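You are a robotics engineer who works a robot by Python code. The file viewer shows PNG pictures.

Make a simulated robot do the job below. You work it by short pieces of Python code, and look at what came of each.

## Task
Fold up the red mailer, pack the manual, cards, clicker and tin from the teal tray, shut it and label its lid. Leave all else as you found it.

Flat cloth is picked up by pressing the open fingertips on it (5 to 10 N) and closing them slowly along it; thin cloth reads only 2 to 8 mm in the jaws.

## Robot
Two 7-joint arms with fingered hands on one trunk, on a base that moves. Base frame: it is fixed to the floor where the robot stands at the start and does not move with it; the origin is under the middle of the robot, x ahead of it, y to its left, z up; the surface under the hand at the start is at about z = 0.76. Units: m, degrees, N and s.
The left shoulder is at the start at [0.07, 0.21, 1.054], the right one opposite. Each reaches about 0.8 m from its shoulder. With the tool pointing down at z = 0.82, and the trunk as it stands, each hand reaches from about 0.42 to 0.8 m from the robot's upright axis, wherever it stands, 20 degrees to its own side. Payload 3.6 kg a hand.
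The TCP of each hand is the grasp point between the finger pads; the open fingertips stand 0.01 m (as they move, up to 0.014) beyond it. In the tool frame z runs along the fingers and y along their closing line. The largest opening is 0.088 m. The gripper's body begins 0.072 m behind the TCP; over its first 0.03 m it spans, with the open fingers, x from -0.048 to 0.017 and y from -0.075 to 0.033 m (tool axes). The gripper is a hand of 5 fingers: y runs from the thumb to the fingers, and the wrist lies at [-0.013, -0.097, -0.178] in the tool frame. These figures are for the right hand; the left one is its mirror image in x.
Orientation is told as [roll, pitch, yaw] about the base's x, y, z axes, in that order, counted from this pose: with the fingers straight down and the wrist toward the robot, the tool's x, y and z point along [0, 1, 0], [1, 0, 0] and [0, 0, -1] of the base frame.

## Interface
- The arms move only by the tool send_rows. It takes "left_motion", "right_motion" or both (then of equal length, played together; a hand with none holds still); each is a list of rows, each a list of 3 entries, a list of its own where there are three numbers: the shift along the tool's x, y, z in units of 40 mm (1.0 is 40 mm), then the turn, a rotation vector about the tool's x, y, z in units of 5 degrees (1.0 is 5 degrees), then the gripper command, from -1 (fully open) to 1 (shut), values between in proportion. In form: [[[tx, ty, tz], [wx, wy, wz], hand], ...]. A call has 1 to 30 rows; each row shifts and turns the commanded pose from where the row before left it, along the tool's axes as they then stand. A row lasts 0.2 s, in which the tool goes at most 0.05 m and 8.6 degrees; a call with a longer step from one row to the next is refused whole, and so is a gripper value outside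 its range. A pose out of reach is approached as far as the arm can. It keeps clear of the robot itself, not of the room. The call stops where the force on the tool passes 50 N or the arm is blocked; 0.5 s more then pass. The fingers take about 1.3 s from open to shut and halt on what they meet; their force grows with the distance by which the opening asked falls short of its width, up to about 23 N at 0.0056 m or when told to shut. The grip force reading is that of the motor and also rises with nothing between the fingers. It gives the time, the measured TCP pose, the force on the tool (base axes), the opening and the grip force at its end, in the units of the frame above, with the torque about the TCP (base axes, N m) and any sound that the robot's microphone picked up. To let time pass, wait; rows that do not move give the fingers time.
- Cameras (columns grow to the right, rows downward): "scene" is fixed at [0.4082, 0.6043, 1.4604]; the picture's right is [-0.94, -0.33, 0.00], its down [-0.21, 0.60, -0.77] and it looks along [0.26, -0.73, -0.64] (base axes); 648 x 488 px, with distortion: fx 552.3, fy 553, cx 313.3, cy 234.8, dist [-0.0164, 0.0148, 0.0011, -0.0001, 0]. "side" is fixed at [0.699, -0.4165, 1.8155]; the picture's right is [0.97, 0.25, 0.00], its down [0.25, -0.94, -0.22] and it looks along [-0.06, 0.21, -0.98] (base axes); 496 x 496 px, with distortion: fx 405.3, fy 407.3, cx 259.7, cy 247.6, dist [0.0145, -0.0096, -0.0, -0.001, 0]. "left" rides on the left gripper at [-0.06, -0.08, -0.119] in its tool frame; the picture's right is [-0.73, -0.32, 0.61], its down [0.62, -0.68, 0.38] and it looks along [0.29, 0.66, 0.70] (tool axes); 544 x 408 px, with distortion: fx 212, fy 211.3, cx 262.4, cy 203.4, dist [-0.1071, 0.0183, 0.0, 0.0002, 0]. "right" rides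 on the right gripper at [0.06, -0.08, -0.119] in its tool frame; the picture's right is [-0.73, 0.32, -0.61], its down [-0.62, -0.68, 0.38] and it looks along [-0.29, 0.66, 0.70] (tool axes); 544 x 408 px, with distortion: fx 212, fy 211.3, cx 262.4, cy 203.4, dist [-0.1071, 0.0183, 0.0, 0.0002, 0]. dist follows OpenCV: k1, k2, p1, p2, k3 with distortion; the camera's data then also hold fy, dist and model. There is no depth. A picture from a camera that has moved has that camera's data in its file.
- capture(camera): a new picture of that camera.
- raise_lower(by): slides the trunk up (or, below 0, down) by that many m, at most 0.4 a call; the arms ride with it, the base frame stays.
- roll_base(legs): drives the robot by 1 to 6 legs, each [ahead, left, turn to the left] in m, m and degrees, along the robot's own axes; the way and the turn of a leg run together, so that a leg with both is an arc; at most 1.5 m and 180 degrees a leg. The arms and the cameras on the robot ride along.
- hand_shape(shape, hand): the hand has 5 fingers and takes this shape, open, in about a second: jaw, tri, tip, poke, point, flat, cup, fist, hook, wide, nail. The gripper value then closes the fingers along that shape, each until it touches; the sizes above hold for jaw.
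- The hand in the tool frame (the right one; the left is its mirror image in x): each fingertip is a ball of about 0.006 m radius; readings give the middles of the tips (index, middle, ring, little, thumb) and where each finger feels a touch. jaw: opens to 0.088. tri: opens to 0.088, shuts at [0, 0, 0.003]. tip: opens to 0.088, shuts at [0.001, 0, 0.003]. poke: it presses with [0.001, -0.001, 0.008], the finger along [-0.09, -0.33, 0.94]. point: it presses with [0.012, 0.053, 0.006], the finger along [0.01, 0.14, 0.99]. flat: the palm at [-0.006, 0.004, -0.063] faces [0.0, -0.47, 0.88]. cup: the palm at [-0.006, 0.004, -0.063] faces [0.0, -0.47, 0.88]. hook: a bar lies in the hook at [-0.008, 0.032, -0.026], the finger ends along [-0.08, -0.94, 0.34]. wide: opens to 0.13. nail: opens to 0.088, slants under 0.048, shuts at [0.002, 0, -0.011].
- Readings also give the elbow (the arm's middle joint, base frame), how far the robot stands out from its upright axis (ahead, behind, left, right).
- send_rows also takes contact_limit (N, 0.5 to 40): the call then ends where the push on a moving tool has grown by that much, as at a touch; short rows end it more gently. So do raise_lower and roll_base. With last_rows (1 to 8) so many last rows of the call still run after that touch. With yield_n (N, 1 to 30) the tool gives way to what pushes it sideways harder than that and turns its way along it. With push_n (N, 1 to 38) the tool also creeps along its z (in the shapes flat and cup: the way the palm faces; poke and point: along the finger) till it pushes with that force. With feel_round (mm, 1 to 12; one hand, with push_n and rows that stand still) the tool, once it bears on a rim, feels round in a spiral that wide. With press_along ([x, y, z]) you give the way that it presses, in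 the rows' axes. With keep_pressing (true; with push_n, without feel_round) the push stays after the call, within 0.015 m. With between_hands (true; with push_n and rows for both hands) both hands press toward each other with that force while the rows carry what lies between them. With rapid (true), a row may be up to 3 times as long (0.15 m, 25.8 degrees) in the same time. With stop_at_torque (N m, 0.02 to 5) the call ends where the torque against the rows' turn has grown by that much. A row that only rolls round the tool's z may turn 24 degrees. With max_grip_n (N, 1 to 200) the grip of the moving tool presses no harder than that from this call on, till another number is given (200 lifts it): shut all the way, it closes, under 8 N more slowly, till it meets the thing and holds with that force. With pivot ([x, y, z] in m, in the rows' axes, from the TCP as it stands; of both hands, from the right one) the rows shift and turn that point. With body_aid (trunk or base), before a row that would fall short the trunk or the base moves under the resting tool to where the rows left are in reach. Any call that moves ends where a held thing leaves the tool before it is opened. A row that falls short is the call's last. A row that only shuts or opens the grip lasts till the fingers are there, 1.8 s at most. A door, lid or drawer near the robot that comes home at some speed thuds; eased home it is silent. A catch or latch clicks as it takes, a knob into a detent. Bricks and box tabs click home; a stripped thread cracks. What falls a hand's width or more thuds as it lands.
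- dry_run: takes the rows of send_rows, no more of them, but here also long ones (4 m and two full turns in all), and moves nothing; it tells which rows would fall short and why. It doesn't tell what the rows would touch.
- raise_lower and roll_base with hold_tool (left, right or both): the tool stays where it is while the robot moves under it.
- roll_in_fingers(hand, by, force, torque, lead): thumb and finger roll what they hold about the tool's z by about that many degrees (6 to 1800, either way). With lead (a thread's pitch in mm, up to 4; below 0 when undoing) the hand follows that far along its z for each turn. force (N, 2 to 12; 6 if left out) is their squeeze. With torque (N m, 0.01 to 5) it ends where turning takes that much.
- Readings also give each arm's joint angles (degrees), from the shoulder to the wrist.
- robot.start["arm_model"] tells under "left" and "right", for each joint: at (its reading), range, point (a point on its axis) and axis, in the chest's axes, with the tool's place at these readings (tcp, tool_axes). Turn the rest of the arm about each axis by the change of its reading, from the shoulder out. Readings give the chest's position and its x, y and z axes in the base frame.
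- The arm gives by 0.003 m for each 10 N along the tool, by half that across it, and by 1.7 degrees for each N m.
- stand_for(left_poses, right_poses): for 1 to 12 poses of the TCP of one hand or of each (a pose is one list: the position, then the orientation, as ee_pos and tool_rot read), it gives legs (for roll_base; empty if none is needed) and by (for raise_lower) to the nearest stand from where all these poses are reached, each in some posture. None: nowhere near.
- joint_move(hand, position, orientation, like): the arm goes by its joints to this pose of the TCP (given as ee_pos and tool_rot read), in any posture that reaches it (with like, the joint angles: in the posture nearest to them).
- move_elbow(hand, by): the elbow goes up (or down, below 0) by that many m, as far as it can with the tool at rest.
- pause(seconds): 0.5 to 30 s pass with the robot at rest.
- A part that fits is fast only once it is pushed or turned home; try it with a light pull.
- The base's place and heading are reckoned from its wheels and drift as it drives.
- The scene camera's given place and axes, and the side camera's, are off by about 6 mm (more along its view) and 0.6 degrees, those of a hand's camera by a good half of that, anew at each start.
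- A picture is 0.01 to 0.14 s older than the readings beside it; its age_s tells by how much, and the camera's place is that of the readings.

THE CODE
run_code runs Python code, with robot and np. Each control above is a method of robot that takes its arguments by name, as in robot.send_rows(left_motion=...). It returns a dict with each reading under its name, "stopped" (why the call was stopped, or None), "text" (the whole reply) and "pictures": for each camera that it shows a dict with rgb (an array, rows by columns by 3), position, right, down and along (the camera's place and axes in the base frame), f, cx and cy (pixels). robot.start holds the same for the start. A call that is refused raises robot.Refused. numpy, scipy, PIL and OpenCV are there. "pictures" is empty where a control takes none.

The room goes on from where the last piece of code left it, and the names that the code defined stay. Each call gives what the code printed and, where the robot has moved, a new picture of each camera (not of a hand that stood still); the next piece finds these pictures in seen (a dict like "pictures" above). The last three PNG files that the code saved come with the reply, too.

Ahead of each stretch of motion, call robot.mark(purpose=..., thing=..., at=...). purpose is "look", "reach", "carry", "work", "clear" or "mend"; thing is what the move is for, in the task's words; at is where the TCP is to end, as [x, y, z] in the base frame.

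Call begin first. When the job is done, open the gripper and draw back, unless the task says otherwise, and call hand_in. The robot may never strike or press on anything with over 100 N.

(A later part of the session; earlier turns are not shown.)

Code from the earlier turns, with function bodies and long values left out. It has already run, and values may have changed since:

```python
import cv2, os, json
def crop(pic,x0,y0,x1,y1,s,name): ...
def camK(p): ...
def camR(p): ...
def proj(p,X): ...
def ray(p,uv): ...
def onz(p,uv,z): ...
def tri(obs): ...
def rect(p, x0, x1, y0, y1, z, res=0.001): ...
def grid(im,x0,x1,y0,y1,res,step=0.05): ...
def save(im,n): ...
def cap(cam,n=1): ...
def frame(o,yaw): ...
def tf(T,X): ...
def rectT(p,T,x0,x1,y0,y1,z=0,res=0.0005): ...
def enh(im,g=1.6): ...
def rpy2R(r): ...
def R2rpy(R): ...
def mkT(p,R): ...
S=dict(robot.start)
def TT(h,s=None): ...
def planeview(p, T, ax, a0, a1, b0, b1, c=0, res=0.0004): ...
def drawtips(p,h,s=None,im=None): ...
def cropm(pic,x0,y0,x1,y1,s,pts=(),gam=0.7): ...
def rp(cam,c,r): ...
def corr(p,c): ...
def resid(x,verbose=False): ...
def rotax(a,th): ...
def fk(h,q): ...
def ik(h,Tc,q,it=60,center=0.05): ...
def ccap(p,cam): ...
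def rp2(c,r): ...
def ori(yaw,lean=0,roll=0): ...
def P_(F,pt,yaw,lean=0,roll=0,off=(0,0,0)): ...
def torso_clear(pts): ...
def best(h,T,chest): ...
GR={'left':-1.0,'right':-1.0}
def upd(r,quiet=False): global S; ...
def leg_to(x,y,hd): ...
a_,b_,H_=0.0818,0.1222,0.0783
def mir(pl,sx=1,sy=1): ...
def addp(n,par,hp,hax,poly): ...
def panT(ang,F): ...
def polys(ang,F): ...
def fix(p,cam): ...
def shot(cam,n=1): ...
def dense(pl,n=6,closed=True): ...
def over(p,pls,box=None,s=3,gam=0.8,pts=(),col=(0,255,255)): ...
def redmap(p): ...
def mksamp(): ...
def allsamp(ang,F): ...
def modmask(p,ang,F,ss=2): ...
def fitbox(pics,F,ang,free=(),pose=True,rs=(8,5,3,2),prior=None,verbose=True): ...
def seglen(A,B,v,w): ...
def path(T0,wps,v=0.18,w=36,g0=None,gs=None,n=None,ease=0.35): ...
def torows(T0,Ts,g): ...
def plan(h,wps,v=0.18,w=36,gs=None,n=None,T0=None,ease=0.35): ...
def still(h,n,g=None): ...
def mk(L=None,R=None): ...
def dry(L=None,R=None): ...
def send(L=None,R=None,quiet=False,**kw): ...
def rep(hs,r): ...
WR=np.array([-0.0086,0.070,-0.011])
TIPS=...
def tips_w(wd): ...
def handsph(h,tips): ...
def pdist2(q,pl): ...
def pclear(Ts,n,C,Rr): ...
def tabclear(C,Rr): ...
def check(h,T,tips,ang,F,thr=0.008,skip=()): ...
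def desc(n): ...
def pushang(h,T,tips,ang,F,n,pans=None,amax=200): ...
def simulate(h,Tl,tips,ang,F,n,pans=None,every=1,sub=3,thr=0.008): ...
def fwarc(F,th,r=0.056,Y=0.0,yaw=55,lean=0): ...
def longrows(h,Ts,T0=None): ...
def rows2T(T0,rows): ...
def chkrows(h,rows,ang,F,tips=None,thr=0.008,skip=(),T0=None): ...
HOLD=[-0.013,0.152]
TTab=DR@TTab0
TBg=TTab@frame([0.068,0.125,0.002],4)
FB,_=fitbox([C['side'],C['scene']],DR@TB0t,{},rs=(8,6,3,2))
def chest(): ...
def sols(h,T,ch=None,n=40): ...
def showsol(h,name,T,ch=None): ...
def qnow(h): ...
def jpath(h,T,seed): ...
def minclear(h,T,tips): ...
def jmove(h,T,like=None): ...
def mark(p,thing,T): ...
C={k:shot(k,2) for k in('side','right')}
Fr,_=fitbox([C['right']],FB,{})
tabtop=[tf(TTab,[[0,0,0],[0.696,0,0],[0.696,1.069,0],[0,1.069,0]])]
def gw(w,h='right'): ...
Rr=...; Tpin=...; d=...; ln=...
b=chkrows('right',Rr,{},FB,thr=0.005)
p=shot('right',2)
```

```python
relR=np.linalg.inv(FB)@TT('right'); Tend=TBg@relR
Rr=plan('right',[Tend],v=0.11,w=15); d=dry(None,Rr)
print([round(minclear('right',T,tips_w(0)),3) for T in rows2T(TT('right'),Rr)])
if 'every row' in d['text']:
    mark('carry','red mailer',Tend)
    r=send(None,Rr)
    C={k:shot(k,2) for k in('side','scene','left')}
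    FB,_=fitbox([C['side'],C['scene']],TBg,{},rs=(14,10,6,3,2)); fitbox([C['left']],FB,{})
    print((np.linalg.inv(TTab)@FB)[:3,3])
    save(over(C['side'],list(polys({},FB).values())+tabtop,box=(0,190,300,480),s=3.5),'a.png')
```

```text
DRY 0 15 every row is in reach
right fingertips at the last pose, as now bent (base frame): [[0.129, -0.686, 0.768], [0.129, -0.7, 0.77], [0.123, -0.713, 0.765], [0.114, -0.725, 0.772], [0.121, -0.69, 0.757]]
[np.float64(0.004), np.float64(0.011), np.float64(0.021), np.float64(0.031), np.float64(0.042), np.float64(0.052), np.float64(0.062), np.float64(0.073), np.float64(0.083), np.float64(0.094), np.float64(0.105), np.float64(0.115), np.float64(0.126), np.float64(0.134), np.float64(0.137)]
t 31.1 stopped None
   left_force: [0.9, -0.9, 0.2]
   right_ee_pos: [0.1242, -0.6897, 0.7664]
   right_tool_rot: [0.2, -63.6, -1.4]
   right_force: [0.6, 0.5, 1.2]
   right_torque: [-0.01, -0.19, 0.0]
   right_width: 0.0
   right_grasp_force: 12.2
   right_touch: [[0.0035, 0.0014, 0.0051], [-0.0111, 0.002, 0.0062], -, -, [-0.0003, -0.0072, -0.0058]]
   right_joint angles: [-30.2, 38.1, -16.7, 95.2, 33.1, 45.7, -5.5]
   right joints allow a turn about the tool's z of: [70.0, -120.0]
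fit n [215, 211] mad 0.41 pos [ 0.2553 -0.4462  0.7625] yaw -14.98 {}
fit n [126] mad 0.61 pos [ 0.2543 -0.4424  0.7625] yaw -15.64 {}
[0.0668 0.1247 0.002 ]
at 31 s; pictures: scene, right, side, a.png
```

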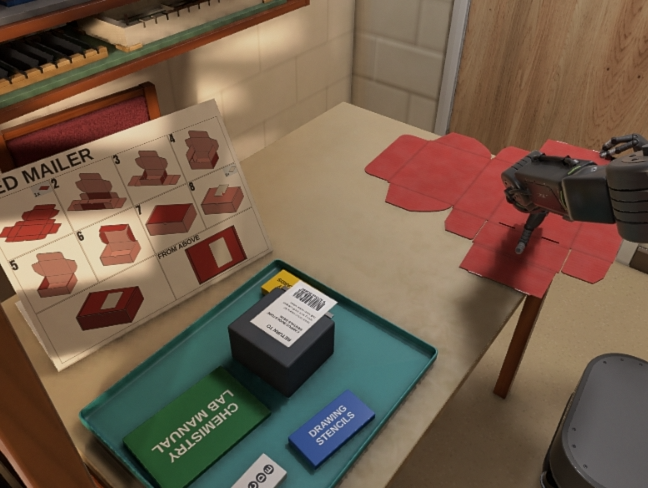

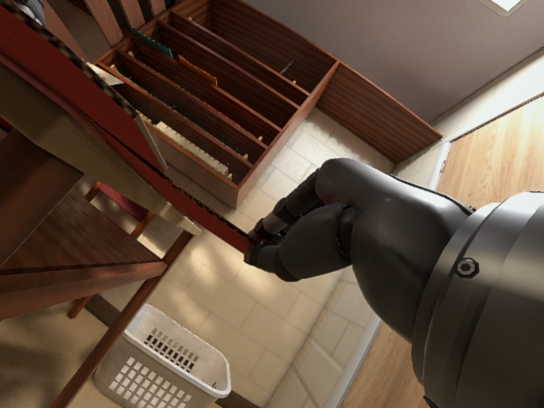

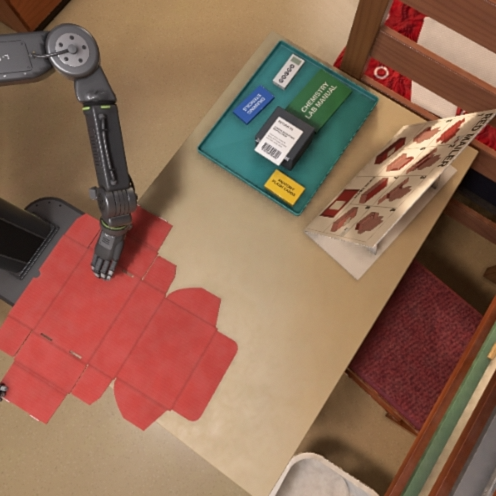

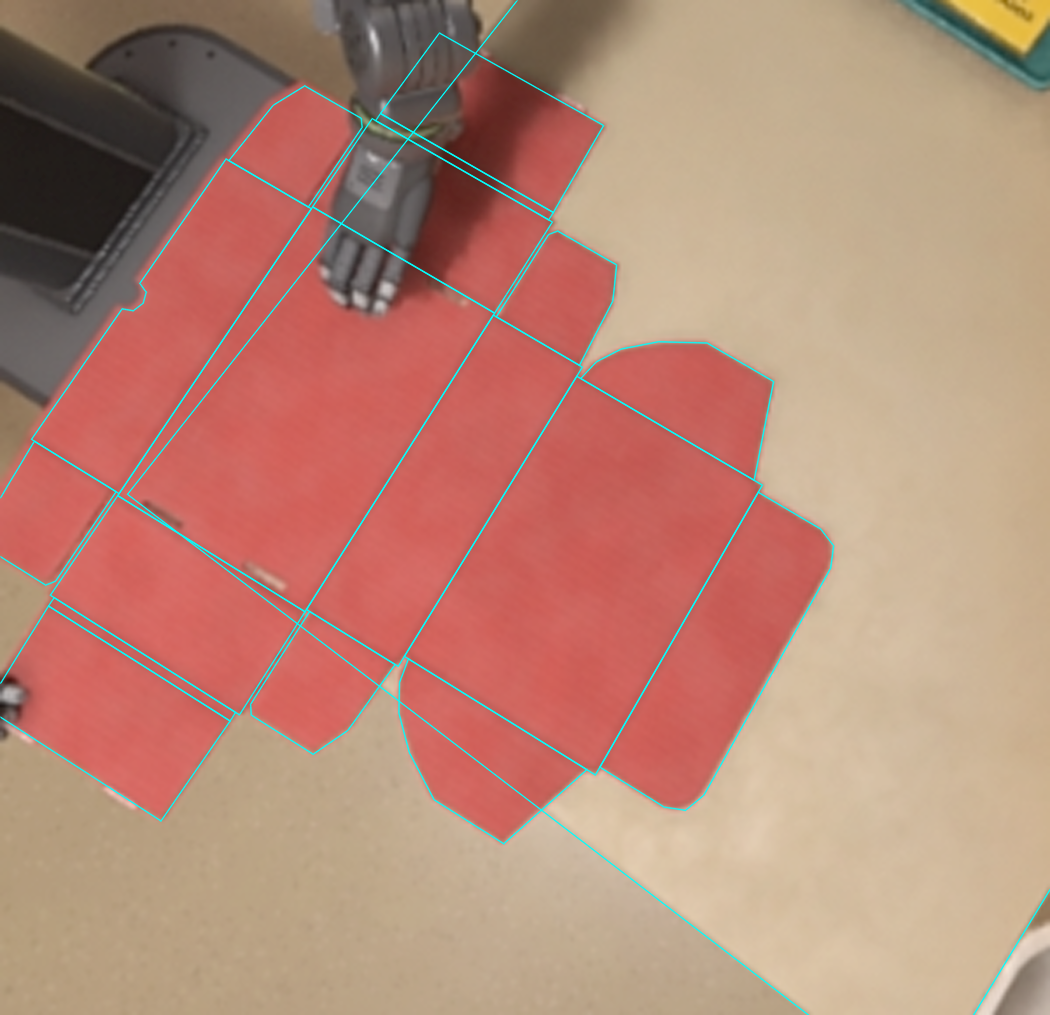

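```python
mark('reach','red mailer',tf(FB,[*HOLD,-0.004]))
r=send(plan('left',[P_(FB,[*HOLD,-0.002],-90)],v=0.07),quiet=True)
r=send(still('left',5),push_n=11,keep_pressing=True)
def fwarc(F,th,r=0.056,Y=0.0,yaw=55,lean=0):
    t=np.radians(th); o=0.008
    return P_(F,[-a_-r*np.cos(t)-o*np.sin(t),Y,r*np.sin(t)-o*np.cos(t)],yaw,lean,0,WR)
T0=TT('right')
w1=T0@mkT([0,0,-0.012],np.eye(3))
w2=P_(FB,[-0.125,-0.32,-0.005],30,58)
w3=P_(FB,[-0.20,-0.22,-0.01],50,48,0,WR)
w4=P_(FB,[-0.195,-0.07,-0.024],60,42,0,WR)
Rr=still('right',1,gw(0.03))
g0=GR['right']; GR['right']=gw(0.03)
Rr+=plan('right',[w2,w3,w4],v=[0.1,0.18,0.18],gs=[gw(0.04),gw(0.1),-1]); GR['right']=g0
d=dry(None,Rr); b=chkrows('right',Rr,{},FB,thr=0.008)
```

```text
t 33.6 stopped None
   left_ee_pos: [0.2831, -0.2958, 0.7558]
   left_tool_rot: [0.4, -0.5, -105.3]
   left_force: [0.4, 2.4, 10.8]
   left_mean force: [0.57, 1.91, 6.32]
   left_still pressing with: 11
   left_torque: [-0.52, 0.09, -0.01]
   left_width: 0.13
   left_grasp_force: 0.0
   left_touch: [[-0.0048, 0.0694, -0.0073], [0.0068, 0.0758, -0.0073], -, -, [-0.0002, -0.0715, -0.009]]
   left_joint angles: [69.7, 52.6, -108.5, 98.2, 110.2, -32.9, -64.9]
   right_force: [0.4, -1.6, 0.5]
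   left joints allow a turn about the tool's z of: [160.0, -10.0]
DRY 0 15 every row is in reach
right fingertips at the last pose, as now bent (base frame): [[0.011, -0.482, 0.683], [0.021, -0.49, 0.685], [0.026, -0.505, 0.683], [0.031, -0.518, 0.692], [0.008, -0.493, 0.677]]
  chk right 0 {'inR': ('thumb', 6)}
  chk right 1 {'inR': ('thumb', 7)}
at 34 s; pictures: scene, left, side
```

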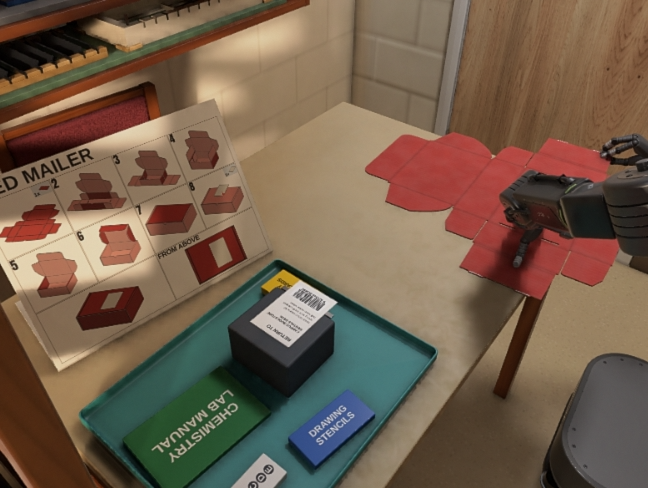

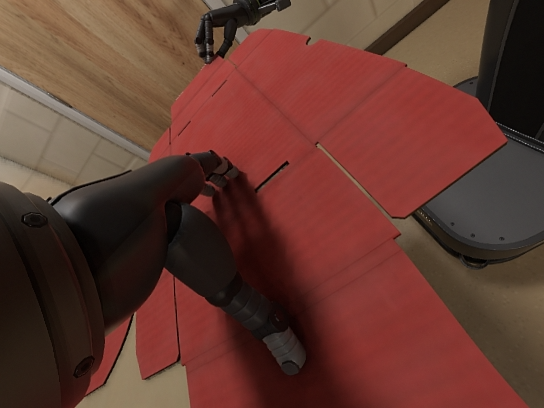

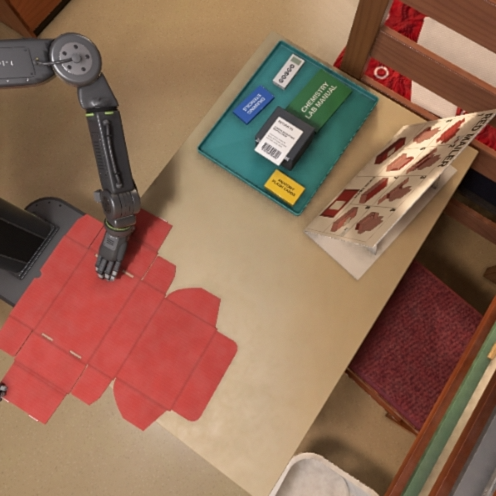

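```python
mark('reach','red mailer front wall',w4)
r=send(None,Rr,max_grip_n=200)
C={k:shot(k,2) for k in('side','scene','left','right')}
FB,ANG=fitbox([C['side'],C['scene'],C['left']],FB,{},free=['front','outR','inR','efR','efL','ebR','dustR'],rs=(8,6,3,2))
fitbox([C['left']],FB,ANG); fitbox([C['side']],FB,ANG)
save(over(C['right'],list(polys(ANG,FB).values())+tabtop,box=(0,0,450,408),s=2.4),'a.png')
save(over(C['scene'],polys(ANG,FB),s=None),'b.png')
```

```text
t 39.0 stopped None
   left_force: [-0.4, -0.2, 11.5]
   right_ee_pos: [0.0109, -0.489, 0.6833]
   right_tool_rot: [0.4, -41.6, 44.7]
   right_force: [1.0, 0.5, 0.2]
   right_torque: [-0.03, 0.04, -0.01]
   right_width: 0.129
   right_grasp_force: 0.0
   right_joint angles: [-22.5, 49.1, -46.8, 99.2, -1.8, 31.4, 13.4]
   right joints allow a turn about the tool's z of: [90.0, -190.0]
fit n [215, 218, 110] mad 0.34 pos [ 0.2548 -0.4464  0.7625] yaw -15.04 {'front': -2.0, 'outR': 1.0, 'inR': -0.5, 'efR': 0.3, 'efL': -1.1, 'ebR': 1.0, 'dustR': 3.0}
fit n [133] mad 0.35 pos [ 0.256  -0.4462  0.7625] yaw -15.45 {'front': -2.0, 'outR': 1.0, 'inR': -0.5, 'efR': 0.3, 'efL': -1.1, 'ebR': 1.0, 'dustR': 3.0}
fit n [215] mad 0.28 pos [ 0.2548 -0.4462  0.7625] yaw -15.10 {'front': -2.0, 'outR': 1.0, 'inR': -0.5, 'efR': 0.3, 'efL': -1.1, 'ebR': 1.0, 'dustR': 3.0}
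at 39 s; pictures: scene, right, side, a.png, b.png
```

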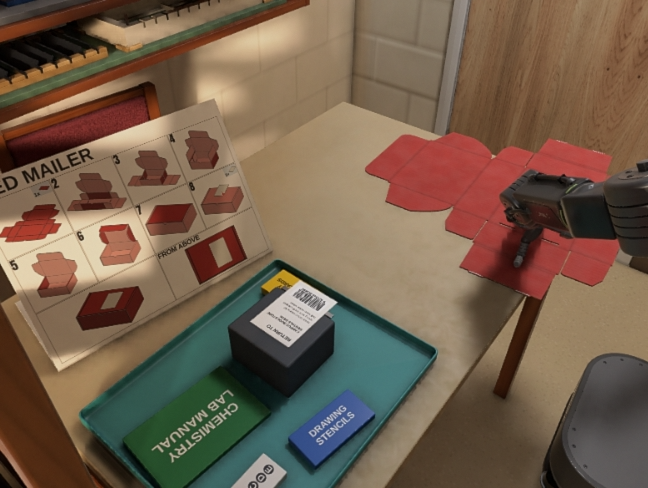

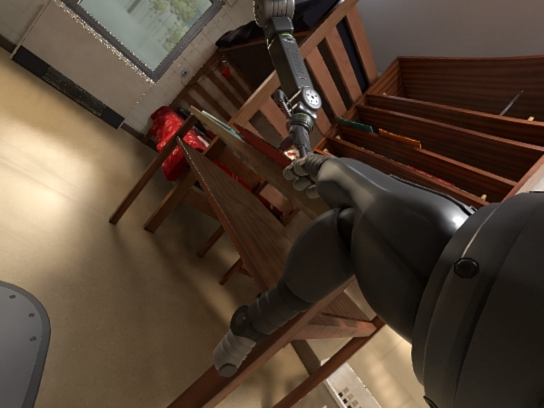

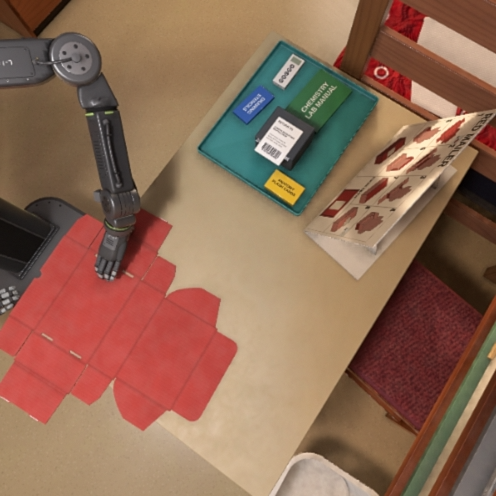

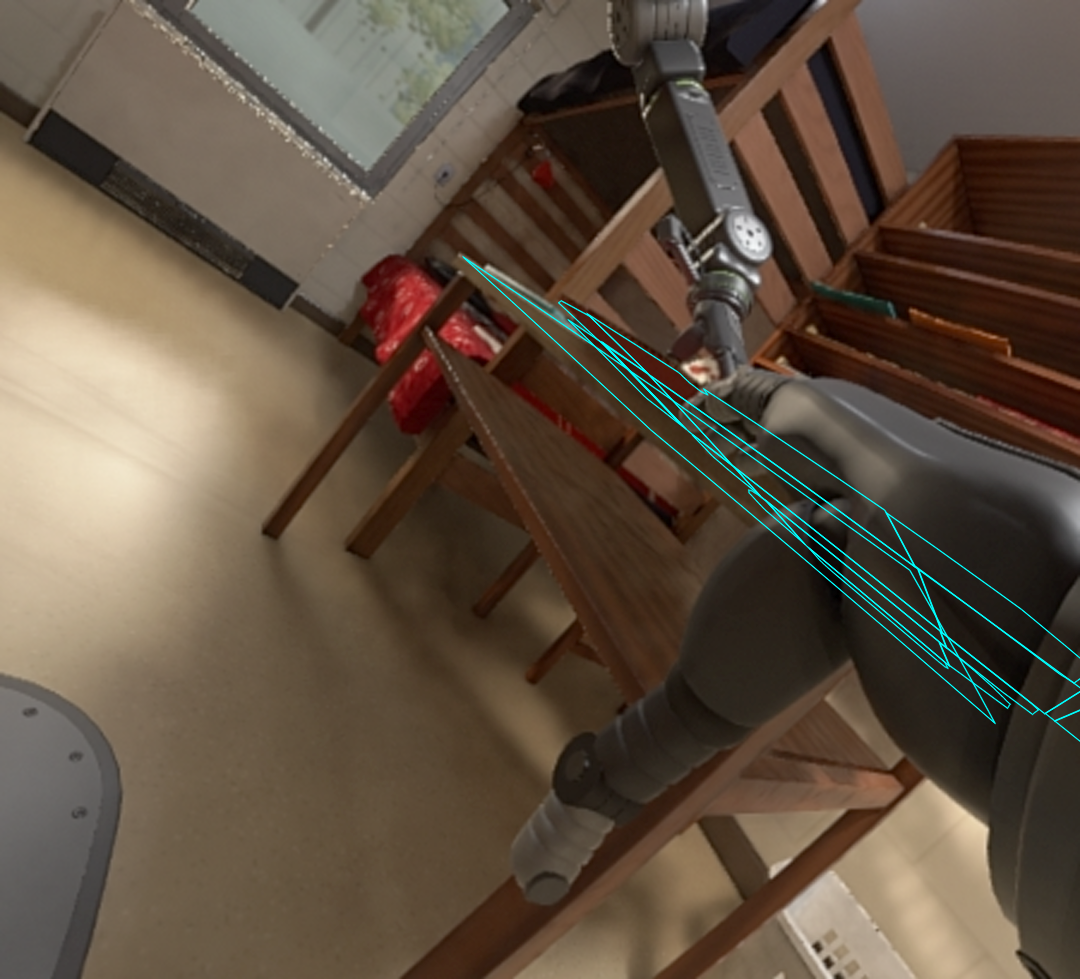

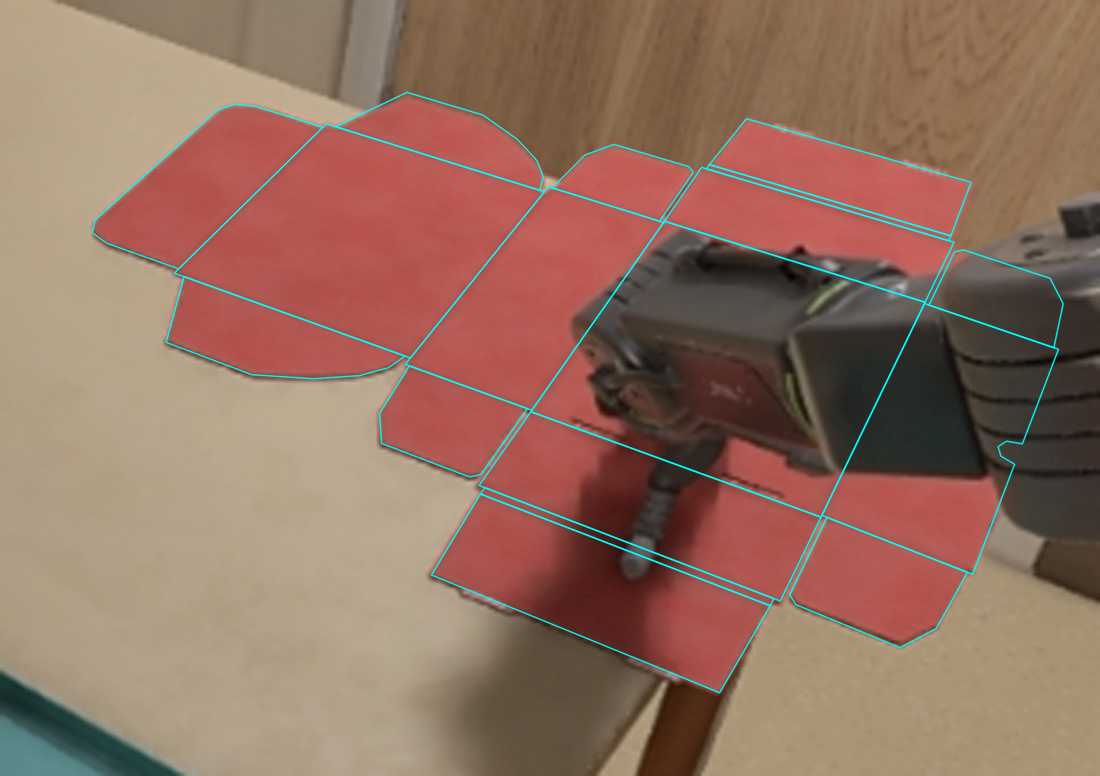

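```python
ANG={}
FW=[P_(FB,[-0.138,-0.015,-0.02],60,42,0,WR)]+[fwarc(FB,th,rr,-0.015,yw,ln) for th,rr,yw,ln in((15,0.057,60,38),(40,0.057,58,30),(65,0.056,54,24),(85,0.055,50,18),(100,0.055,48,13),(113,0.055,46,10))]
Rr=plan('right',FW,v=[0.12]+[0.07]*6,w=25); d=dry(None,Rr)
a=simulate('right',rows2T(TT('right'),Rr),TIPS['wide'],{},FB,'front',sub=2,every=2)
print(check('left',TT('left'),TIPS['wide'],a,FB,0.015,skip=('base','outL','topL','inL')))
```

```text
DRY 0 15 every row is in reach
right fingertips at the last pose, as now bent (base frame): [[0.177, -0.431, 0.818], [0.185, -0.443, 0.817], [0.192, -0.455, 0.82], [0.192, -0.473, 0.837], [0.061, -0.507, 0.794]]
0 front 0 None {}
2 front 1 ('front', 'middleP') {'front': ('middleP', 0)}
4 front 8 ('front', 'middleP') {'front': ('middleP', 0)}
6 front 42 ('front', 'little') {'front': ('little', 0)}
8 front 65 ('front', 'little') {'front': ('little', 1)}
10 front 86 ('front', 'little') {'front': ('little', 0)}
12 front 105 ('front', 'little') {'front': ('little', 0)}
14 front 120 ('front', 'ring') {'front': ('ring', 0)}
{'front': ('palm', 15), 'efL': ('palm', 12), 'table': ('thumb', 1)}
at 39 s; pictures: scene, side
```

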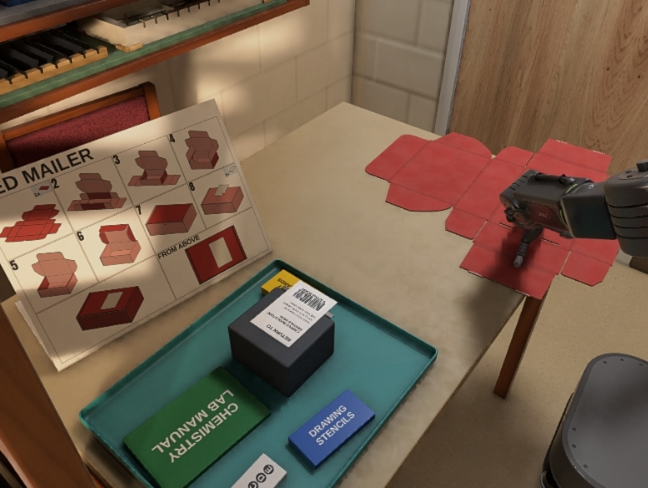

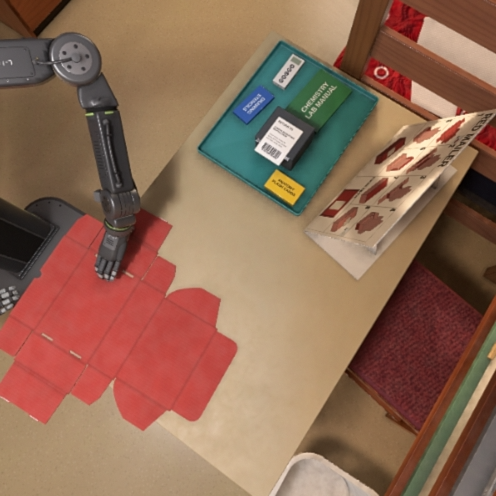

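```python
def look(free,cams=('side','scene','left'),rs=(10,6,3,2),pose=True,show=('side','scene'),n=2):
    global FB,ANG,C
    C={k:shot(k,n) for k in('side','scene','left','right')}
    FB,ANG=fitbox([C[k] for k in cams],FB,ANG,free=free,rs=rs,pose=pose)
    for k,nm in zip(show,'abc'): save(over(C[k],polys(ANG,FB),s=None),nm+'.png')
FW[-2]=fwarc(FB,92,0.055,-0.015,49,15)
Rr=plan('right',FW[:-1],v=[0.12]+[0.07]*5,w=25)
mark('work','red mailer front wall',FW[-1])
r=send(None,Rr)
ANG={'front':100}; look(['front'],show=('side','left'))
print(pushang('right',TT('right'),np.array(S['right_fingertips']),{'front':85},FB,'front'))
```

```text
t 42.3 stopped None
   left_force: [3.0, -0.2, 8.1]
   right_ee_pos: [0.1068, -0.4664, 0.7896]
   right_tool_rot: [0.1, -15.2, 34.1]
   right_force: [-2.6, 0.6, -1.0]
   right_torque: [0.0, -0.04, 0.01]
   right_width: 0.1295
   right_grasp_force: 0.1
   right_touch: [-, -, [-0.0246, 0.0745, -0.0115], -, -]
   right_joint angles: [0.5, 50.5, -55.1, 135.1, 7.5, -40.9, 24.5]
   right joints allow a turn about the tool's z of: [90.0, -260.0]
fit n [26, 36, 10] mad 0.44 pos [ 0.2551 -0.4414  0.7625] yaw -13.40 {'front': 94.4}
({'front': 103}, ('front', 'little'))
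at 42 s; pictures: scene, right, side, a.png, b.png
```

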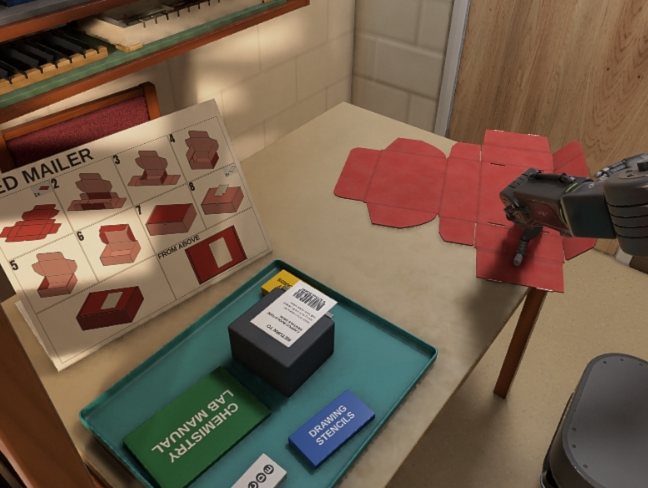

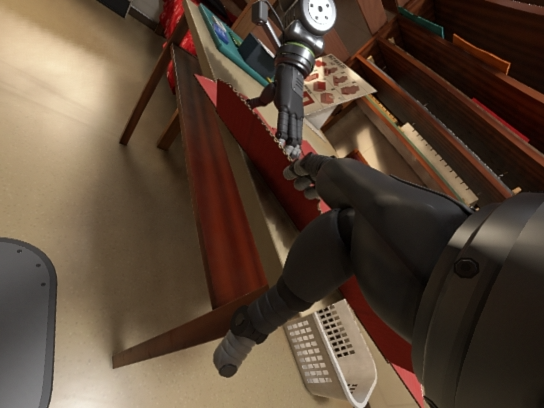

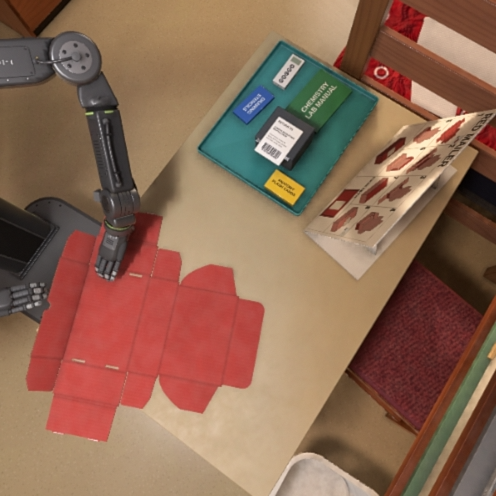

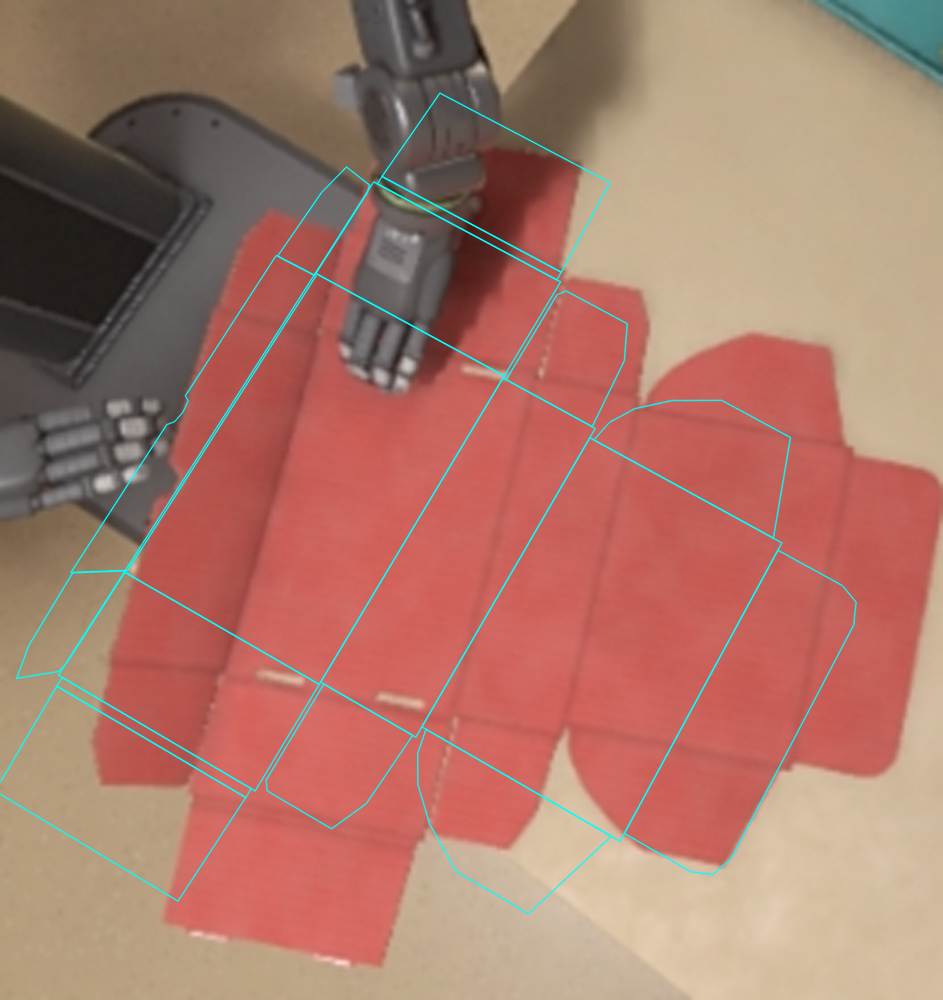

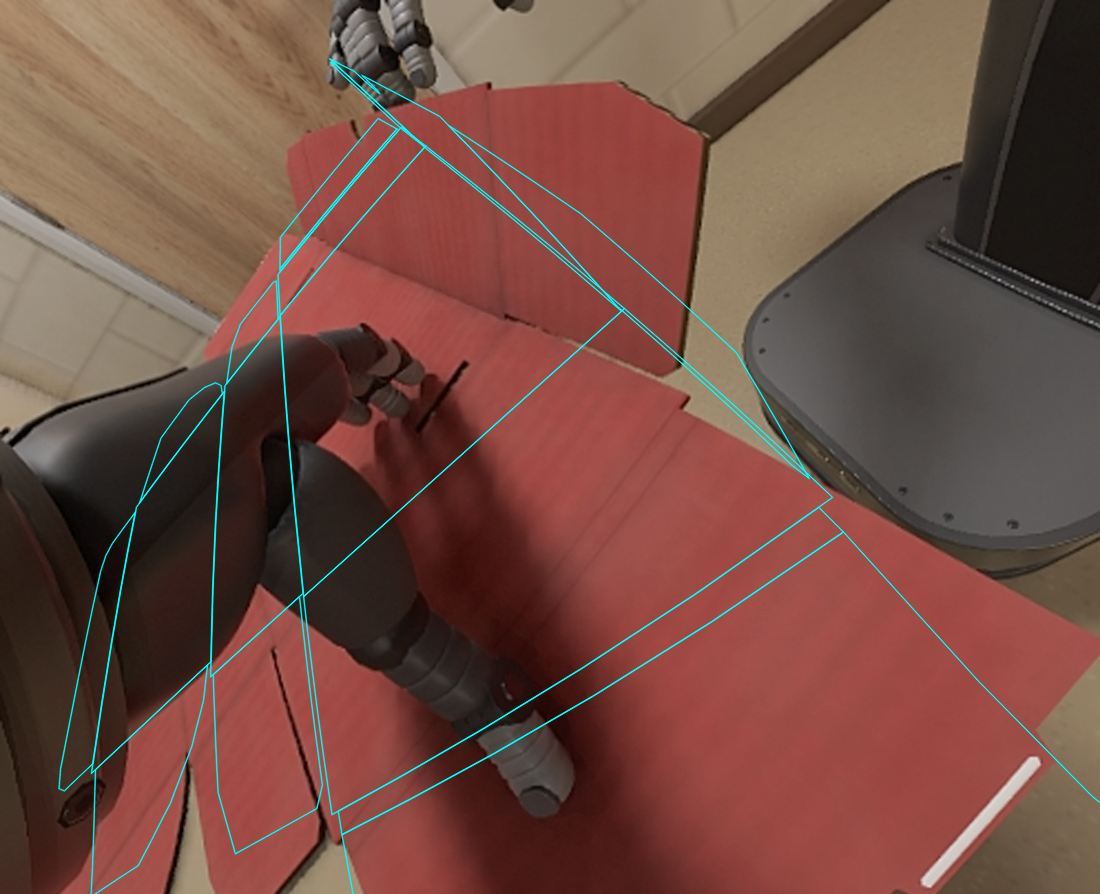

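```python
def coarse(pics,F,ang,dx=0.06,dyaw=30,free=None):
    RM=[cv2.resize((redmap(p)>0.25).astype(np.float32),None,fx=.5,fy=.5) for p in pics]
    def sc(F2,a):
        s=0
        for p,rm in zip(pics,RM):
            m=np.zeros(rm.shape,np.uint8)
            for n,pl in polys(a,F2).items():
                u=proj(p,pl)
                if np.isfinite(u).all(): cv2.fillPoly(m,[np.int32(u*4)],1,shift=3)
            s+=(m*(rm-0.3)).sum()
        return s
    from scipy.optimize import minimize
    free=free or []
    def un(x):
        a=dict(ang)
        for i,n in enumerate(free): a[n]=ang.get(n,0)+x[3+i]*2
        return F@frame([x[0]/200,x[1]/200,0],x[2]),a
    bst=None
    for y0 in(-dyaw*.6,0,dyaw*.6):
        x0=np.r_[0,0,y0,np.zeros(len(free))]
        o=minimize(lambda x:-sc(*un(x)),x0,method='Nelder-Mead',options=dict(initial_simplex=np.r_[[x0],x0+5*np.eye(len(x0))],xatol=.2,fatol=1,maxfev=400))
        if bst is None or o.fun<bst.fun: bst=o
    return un(bst.x)
FB,ANG=coarse([C['side'],C['scene']],FB,{'front':60},free=['front'])
FB,ANG=fitbox([C['side'],C['scene'],C['left']],FB,ANG,free=['front'])
print((np.linalg.inv(TTab)@FB)[:3,3])
iF=np.linalg.inv(FB)
print('L tips',tf(iF@TT('left'),S['left_fingertips'])); print('R tips',tf(iF@TT('right'),S['right_fingertips']))
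r=upd(robot.pause(seconds=1.0),True); print(r['text'])
save(over(C['side'],list(polys(ANG,FB).values())+tabtop,box=(0,190,300,480),s=3.5),'a.png'); save(over(C['left'],polys(ANG,FB),s=None),'b.png')
```

```text
fit n [239, 229, 88] mad 0.35 pos [ 0.3134 -0.462   0.7625] yaw 3.92 {'front': 48.2}
[0.1268 0.1295 0.002 ]
L tips [[-0.0449  0.1036  0.0109]
 [-0.0315  0.1024  0.0073]
 [-0.0188  0.0939  0.0133]
 [-0.0022  0.0935  0.0323]
 [ 0.0048  0.2358  0.0108]]
R tips [[-0.1533  0.0471  0.0575]
 [-0.1454  0.0351  0.0565]
 [-0.1415  0.0219  0.0566]
 [-0.1388  0.0047  0.0767]
 [-0.2689 -0.026   0.0212]]
t: 43.4
left_ee_pos: [0.2835, -0.2954, 0.7567]
left_tool_rot: [0.4, -0.8, -105.0]
left_force: [1.5, 2.6, 7.3]
left_mean force: [2.6, 1.97, 8.04]
left_still pressing with: 11
left_torque: [-0.5, 0.1, 0.09]
left_width: 0.1295
left_grasp_force: 0.0
left_shape: wide
left_fingertips: [[-0.0049, 0.0697, -0.0123], [0.008, 0.0716, -0.0108], [0.023, 0.0706, -0.0144], [0.039, 0.0659, -0.0333], [-0.0002, -0.0714, -0.0143]]
left_touch: [-, [0.0072, 0.0747, -0.0059], -, -, [-0.0002, -0.071, -0.0079]]
left_joint angles: [69.5, 52.9, -108.1, 98.6, 110.2, -32.8, -64.8]
left_elbow: [0.2085, 0.0198, 1.0935]
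right_ee_pos: [0.1069, -0.466, 0.7892]
right_tool_rot: [0.0, -15.2, 34.0]
right_force: [-2.7, 0.0, -0.8]
right_mean force: [-2.24, -0.52, -1.21]
right_torque: [-0.01, -0.03, -0.01]
right_width: 0.1294
right_grasp_force: 0.2
right_shape: wide
right_fingertips: [[0.0056, 0.0704, -0.0124], [-0.0088, 0.0709, -0.0112], [-0.0238, 0.0713, -0.0153], [-0.0395, 0.066, -0.0331], [0.0005, -0.071, -0.0132]]
right_touch: [-, -, [-0.0271, 0.0769, -0.0134], -, -]
right_joint angles: [0.5, 50.4, -55.0, 134.9, 7.5, -40.8, 24.5]
right_elbow: [-0.2011, -0.7701, 0.9619]
trunk travel left (down, up): [-0.71, 0.23]
robot x, y, heading: [-0.1637, -0.3308, -16.3]
stands out: [0.483, 0.267, 0.511, 0.504]
chest position: [-0.1648, -0.3317, 1.1732]
chest axes: [[0.9596, -0.2812, -0.0008], [0.2812, 0.9596, -0.0003], [0.0009, 0.0001, 1.0]]
at 43 s; pictures: scene, side, a.png, b.png
```

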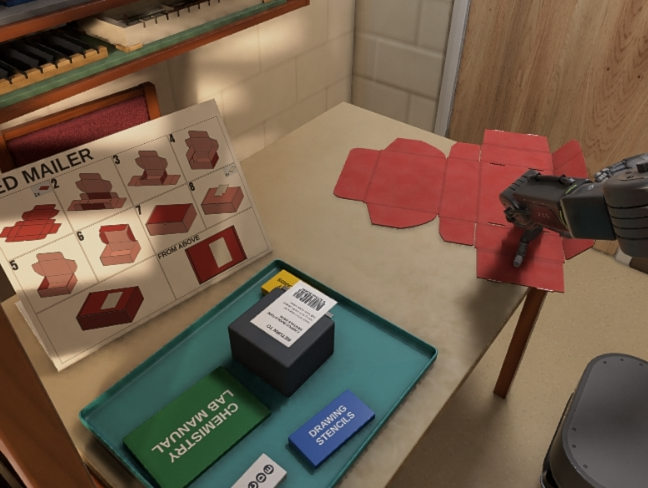

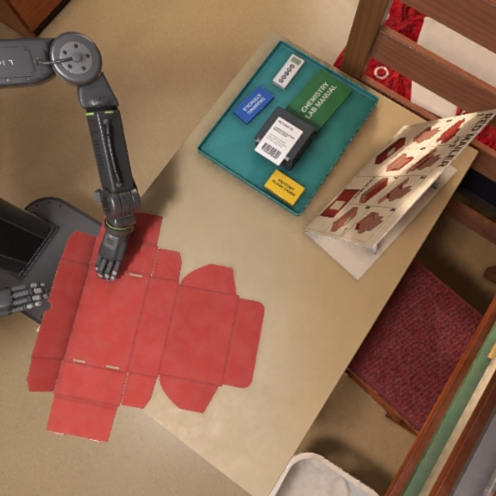

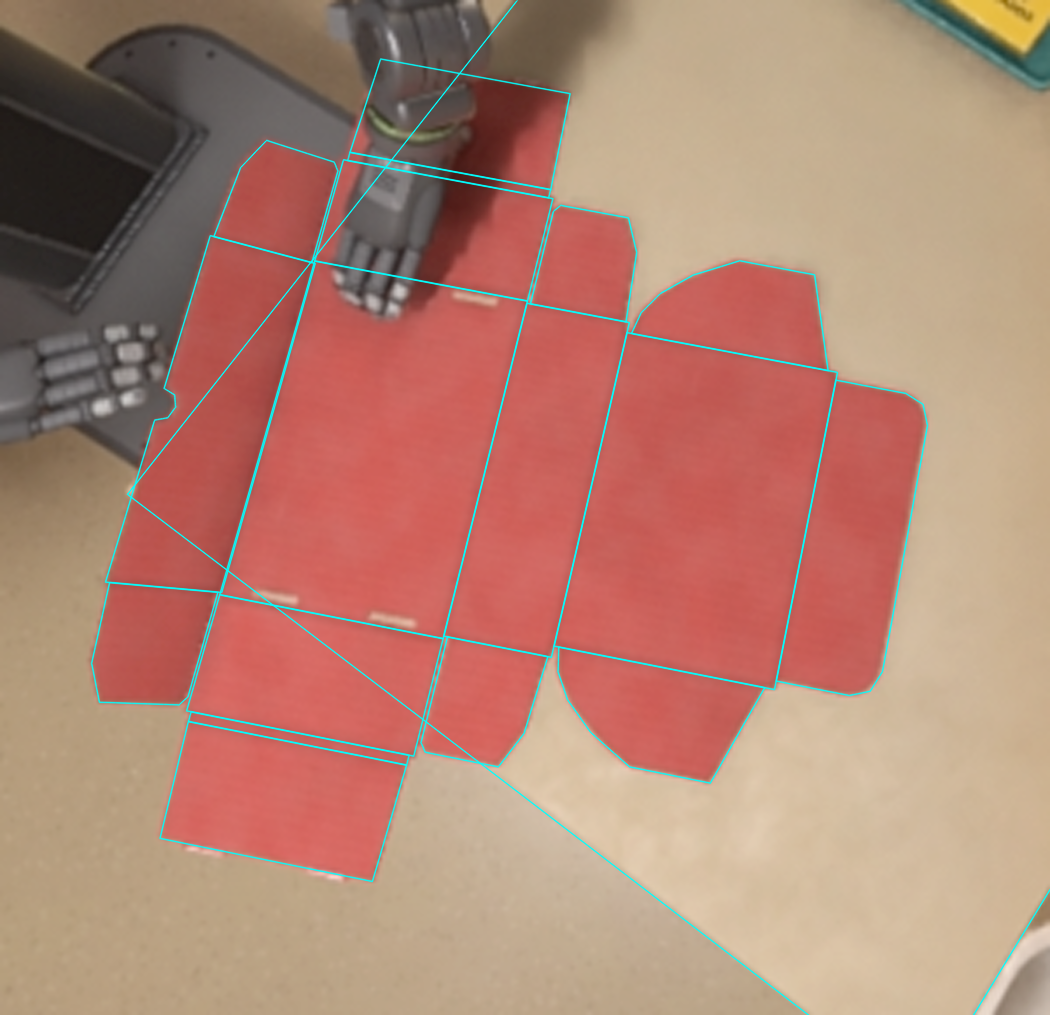

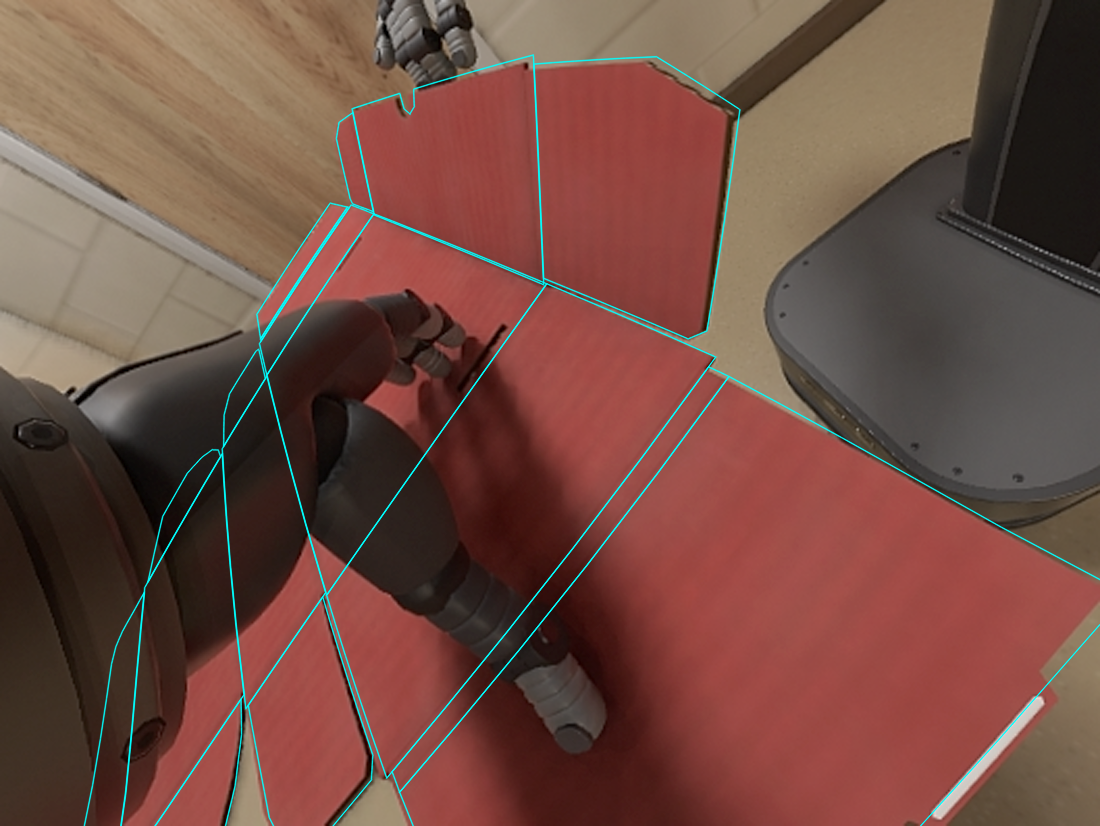

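```python
FW=[fwarc(FB,50,0.062,0.045,38,18),fwarc(FB,66,0.06,0.055,38,16),fwarc(FB,84,0.06,0.055,38,13),fwarc(FB,101,0.06,0.055,38,10)]
print(tf(np.linalg.inv(FB)@TT('right'),WR),[tf(np.linalg.inv(FB)@T,WR) for T in FW], R2rpy(FB[:3,:3].T@TT('right')[:3,:3]))
tipsR=np.array(S['right_fingertips'])
Rr=plan('right',FW,v=0.05,w=20); d=dry(None,Rr)
a=simulate('right',rows2T(TT('right'),Rr),tipsR,{'front':40},FB,'front',sub=2,every=1)
print(check('left',TT('left'),TIPS['wide'],a,FB,0.02,skip=('base','outL','topL','inL')))
def handhand(TL,tl,TR,tr):
    a,ra,na=handsph('left',tl); b,rb,nb=handsph('right',tr); a=tf(TL,a); b=tf(TR,b)
    D=np.linalg.norm(a[:,None]-b[None],axis=2)-ra[:,None]-rb[None]; i,j=np.unravel_index(D.argmin(),D.shape); return round(D.min()*1000),str(na[i]),str(nb[j])
print(handhand(TT('left'),TIPS['wide'],FW[-1],tipsR))
```

```text
[-0.1461  0.0351  0.0557] [array([-0.1278,  0.045 ,  0.0424]), array([-0.1135,  0.055 ,  0.0516]), array([-0.096 ,  0.055 ,  0.0588]), array([-0.0782,  0.055 ,  0.0604])] [  0.     -15.2     30.0818]
DRY 0 11 every row is in reach
right fingertips at the last pose, as now bent (base frame): [[0.222, -0.403, 0.824], [0.232, -0.413, 0.823], [0.243, -0.424, 0.827], [0.246, -0.441, 0.844], [0.122, -0.5, 0.801]]
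0 front 52 ('front', 'ring') {'front': ('ring', 0)}
1 front 53 ('front', 'ring') {'front': ('little', 0)}
2 front 63 ('front', 'little') {'front': ('little', 1)}
3 front 67 ('front', 'little') {'front': ('little', 1)}
4 front 73 ('front', 'little') {'front': ('little', 1)}
5 front 79 ('front', 'little') {'front': ('little', 0)}
6 front 86 ('front', 'little') {'front': ('little', 1)}
7 front 93 ('front', 'little') {'front': ('little', 1)}
8 front 99 ('front', 'ring') {'front': ('ring', 0)}
9 front 106 ('front', 'ring') {'front': ('ring', 1)}
10 front 108 ('front', 'ring') {'front': ('ring', 1)}
{'front': ('indexP', 20), 'efL': ('palm', 16), 'table': ('thumb', 1)}
(64, 'index', 'index')
at 43 s; pictures: scene, side
```

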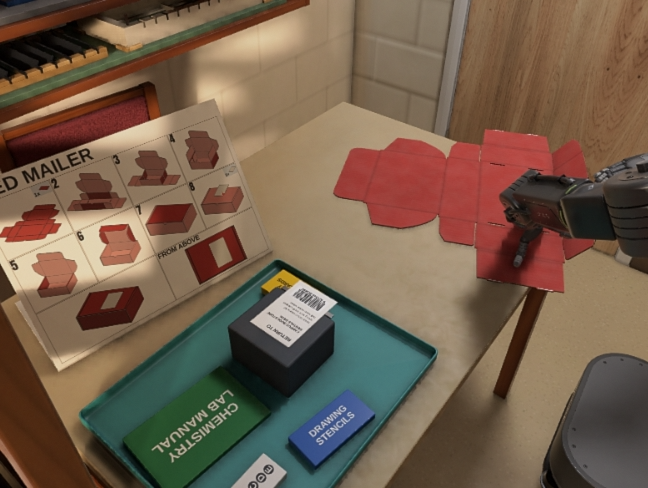

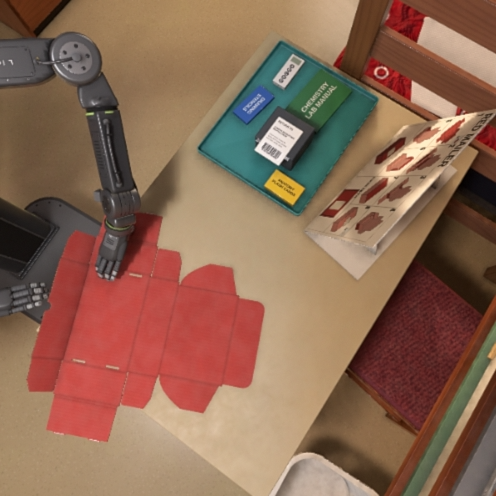

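```python
FW=[fwarc(FB,46,0.066,0.045,28,17),fwarc(FB,62,0.06,0.058,25,16),fwarc(FB,84,0.06,0.062,23,13),fwarc(FB,104,0.06,0.062,22,10)]
Rr=plan('right',FW,v=0.05,w=20); d=dry(None,Rr)
a=simulate('right',rows2T(TT('right'),Rr),tipsR,{'front':40},FB,'front',sub=2,every=3)
if 'every row' in d['text']:
    r=send(still('left',4),push_n=22,keep_pressing=True); print(S['left_fingertips'])
    mark('work','red mailer front wall',FW[-1])
    r=send(None,Rr+still('right',3))
    ANG={'front':105}; look(['front'],show=('side','left'))
```

```text
DRY 0 11 every row is in reach
right fingertips at the last pose, as now bent (base frame): [[0.228, -0.394, 0.824], [0.235, -0.406, 0.823], [0.242, -0.419, 0.827], [0.24, -0.437, 0.844], [0.105, -0.459, 0.8]]
0 front 52 ('front', 'ring') {'front': ('ring', 1)}
3 front 62 ('front', 'little') {'front': ('little', 0)}
6 front 81 ('front', 'little') {'front': ('little', 1)}
9 front 105 ('front', 'ring') {'front': ('ring', 0)}
10 front 108 ('front', 'ring') {'front': ('ring', 1)}
t 44.9 stopped None
   left_ee_pos: [0.2817, -0.2952, 0.7545]
   left_tool_rot: [0.6, -0.9, -105.2]
   left_force: [0.0, 3.9, 20.3]
   left_mean force: [0.28, 3.85, 17.4]
   left_still pressing with: 22
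   left_torque: [-0.58, 0.06, 0.0]
   left_width: 0.1301
   left_grasp_force: 0.2
   left_touch: [[-0.005, 0.07, -0.0071], [0.0071, 0.0763, -0.0073], -, -, [0.0005, -0.0715, -0.0082]]
   left_joint angles: [68.9, 52.8, -107.7, 98.1, 110.3, -32.8, -65.5]
   right_force: [-2.2, -0.3, 0.0]
   left joints allow a turn about the tool's z of: [160.0, -10.0]
[[-0.0044, 0.0702, -0.0112], [0.0086, 0.0717, -0.0127], [0.023, 0.0706, -0.0144], [0.039, 0.0659, -0.0333], [-0.0002, -0.0714, -0.0143]]
t 48.3 stopped None
   left_force: [0.1, 4.0, 21.7]
   right_ee_pos: [0.1683, -0.4268, 0.7991]
   right_tool_rot: [0.2, -10.1, 26.2]
   right_force: [-3.9, 1.5, -0.3]
   right_mean force: [-3.44, 0.09, -0.5]
   right_torque: [0.03, -0.13, 0.15]
   right_width: 0.1295
   right_grasp_force: 0.0
   right_touch: [-, -, [-0.0252, 0.0782, -0.0118], -, -]
   right_joint angles: [8.7, 30.9, -54.8, 128.5, 7.9, -62.1, 24.1]
   right joints allow a turn about the tool's z of: [60.0, -280.0]
fit n [240, 268, 48] mad 0.29 pos [ 0.3143 -0.4624  0.7625] yaw 4.33 {'front': 109.5}
at 48 s; pictures: scene, right, side, a.png, b.png
```

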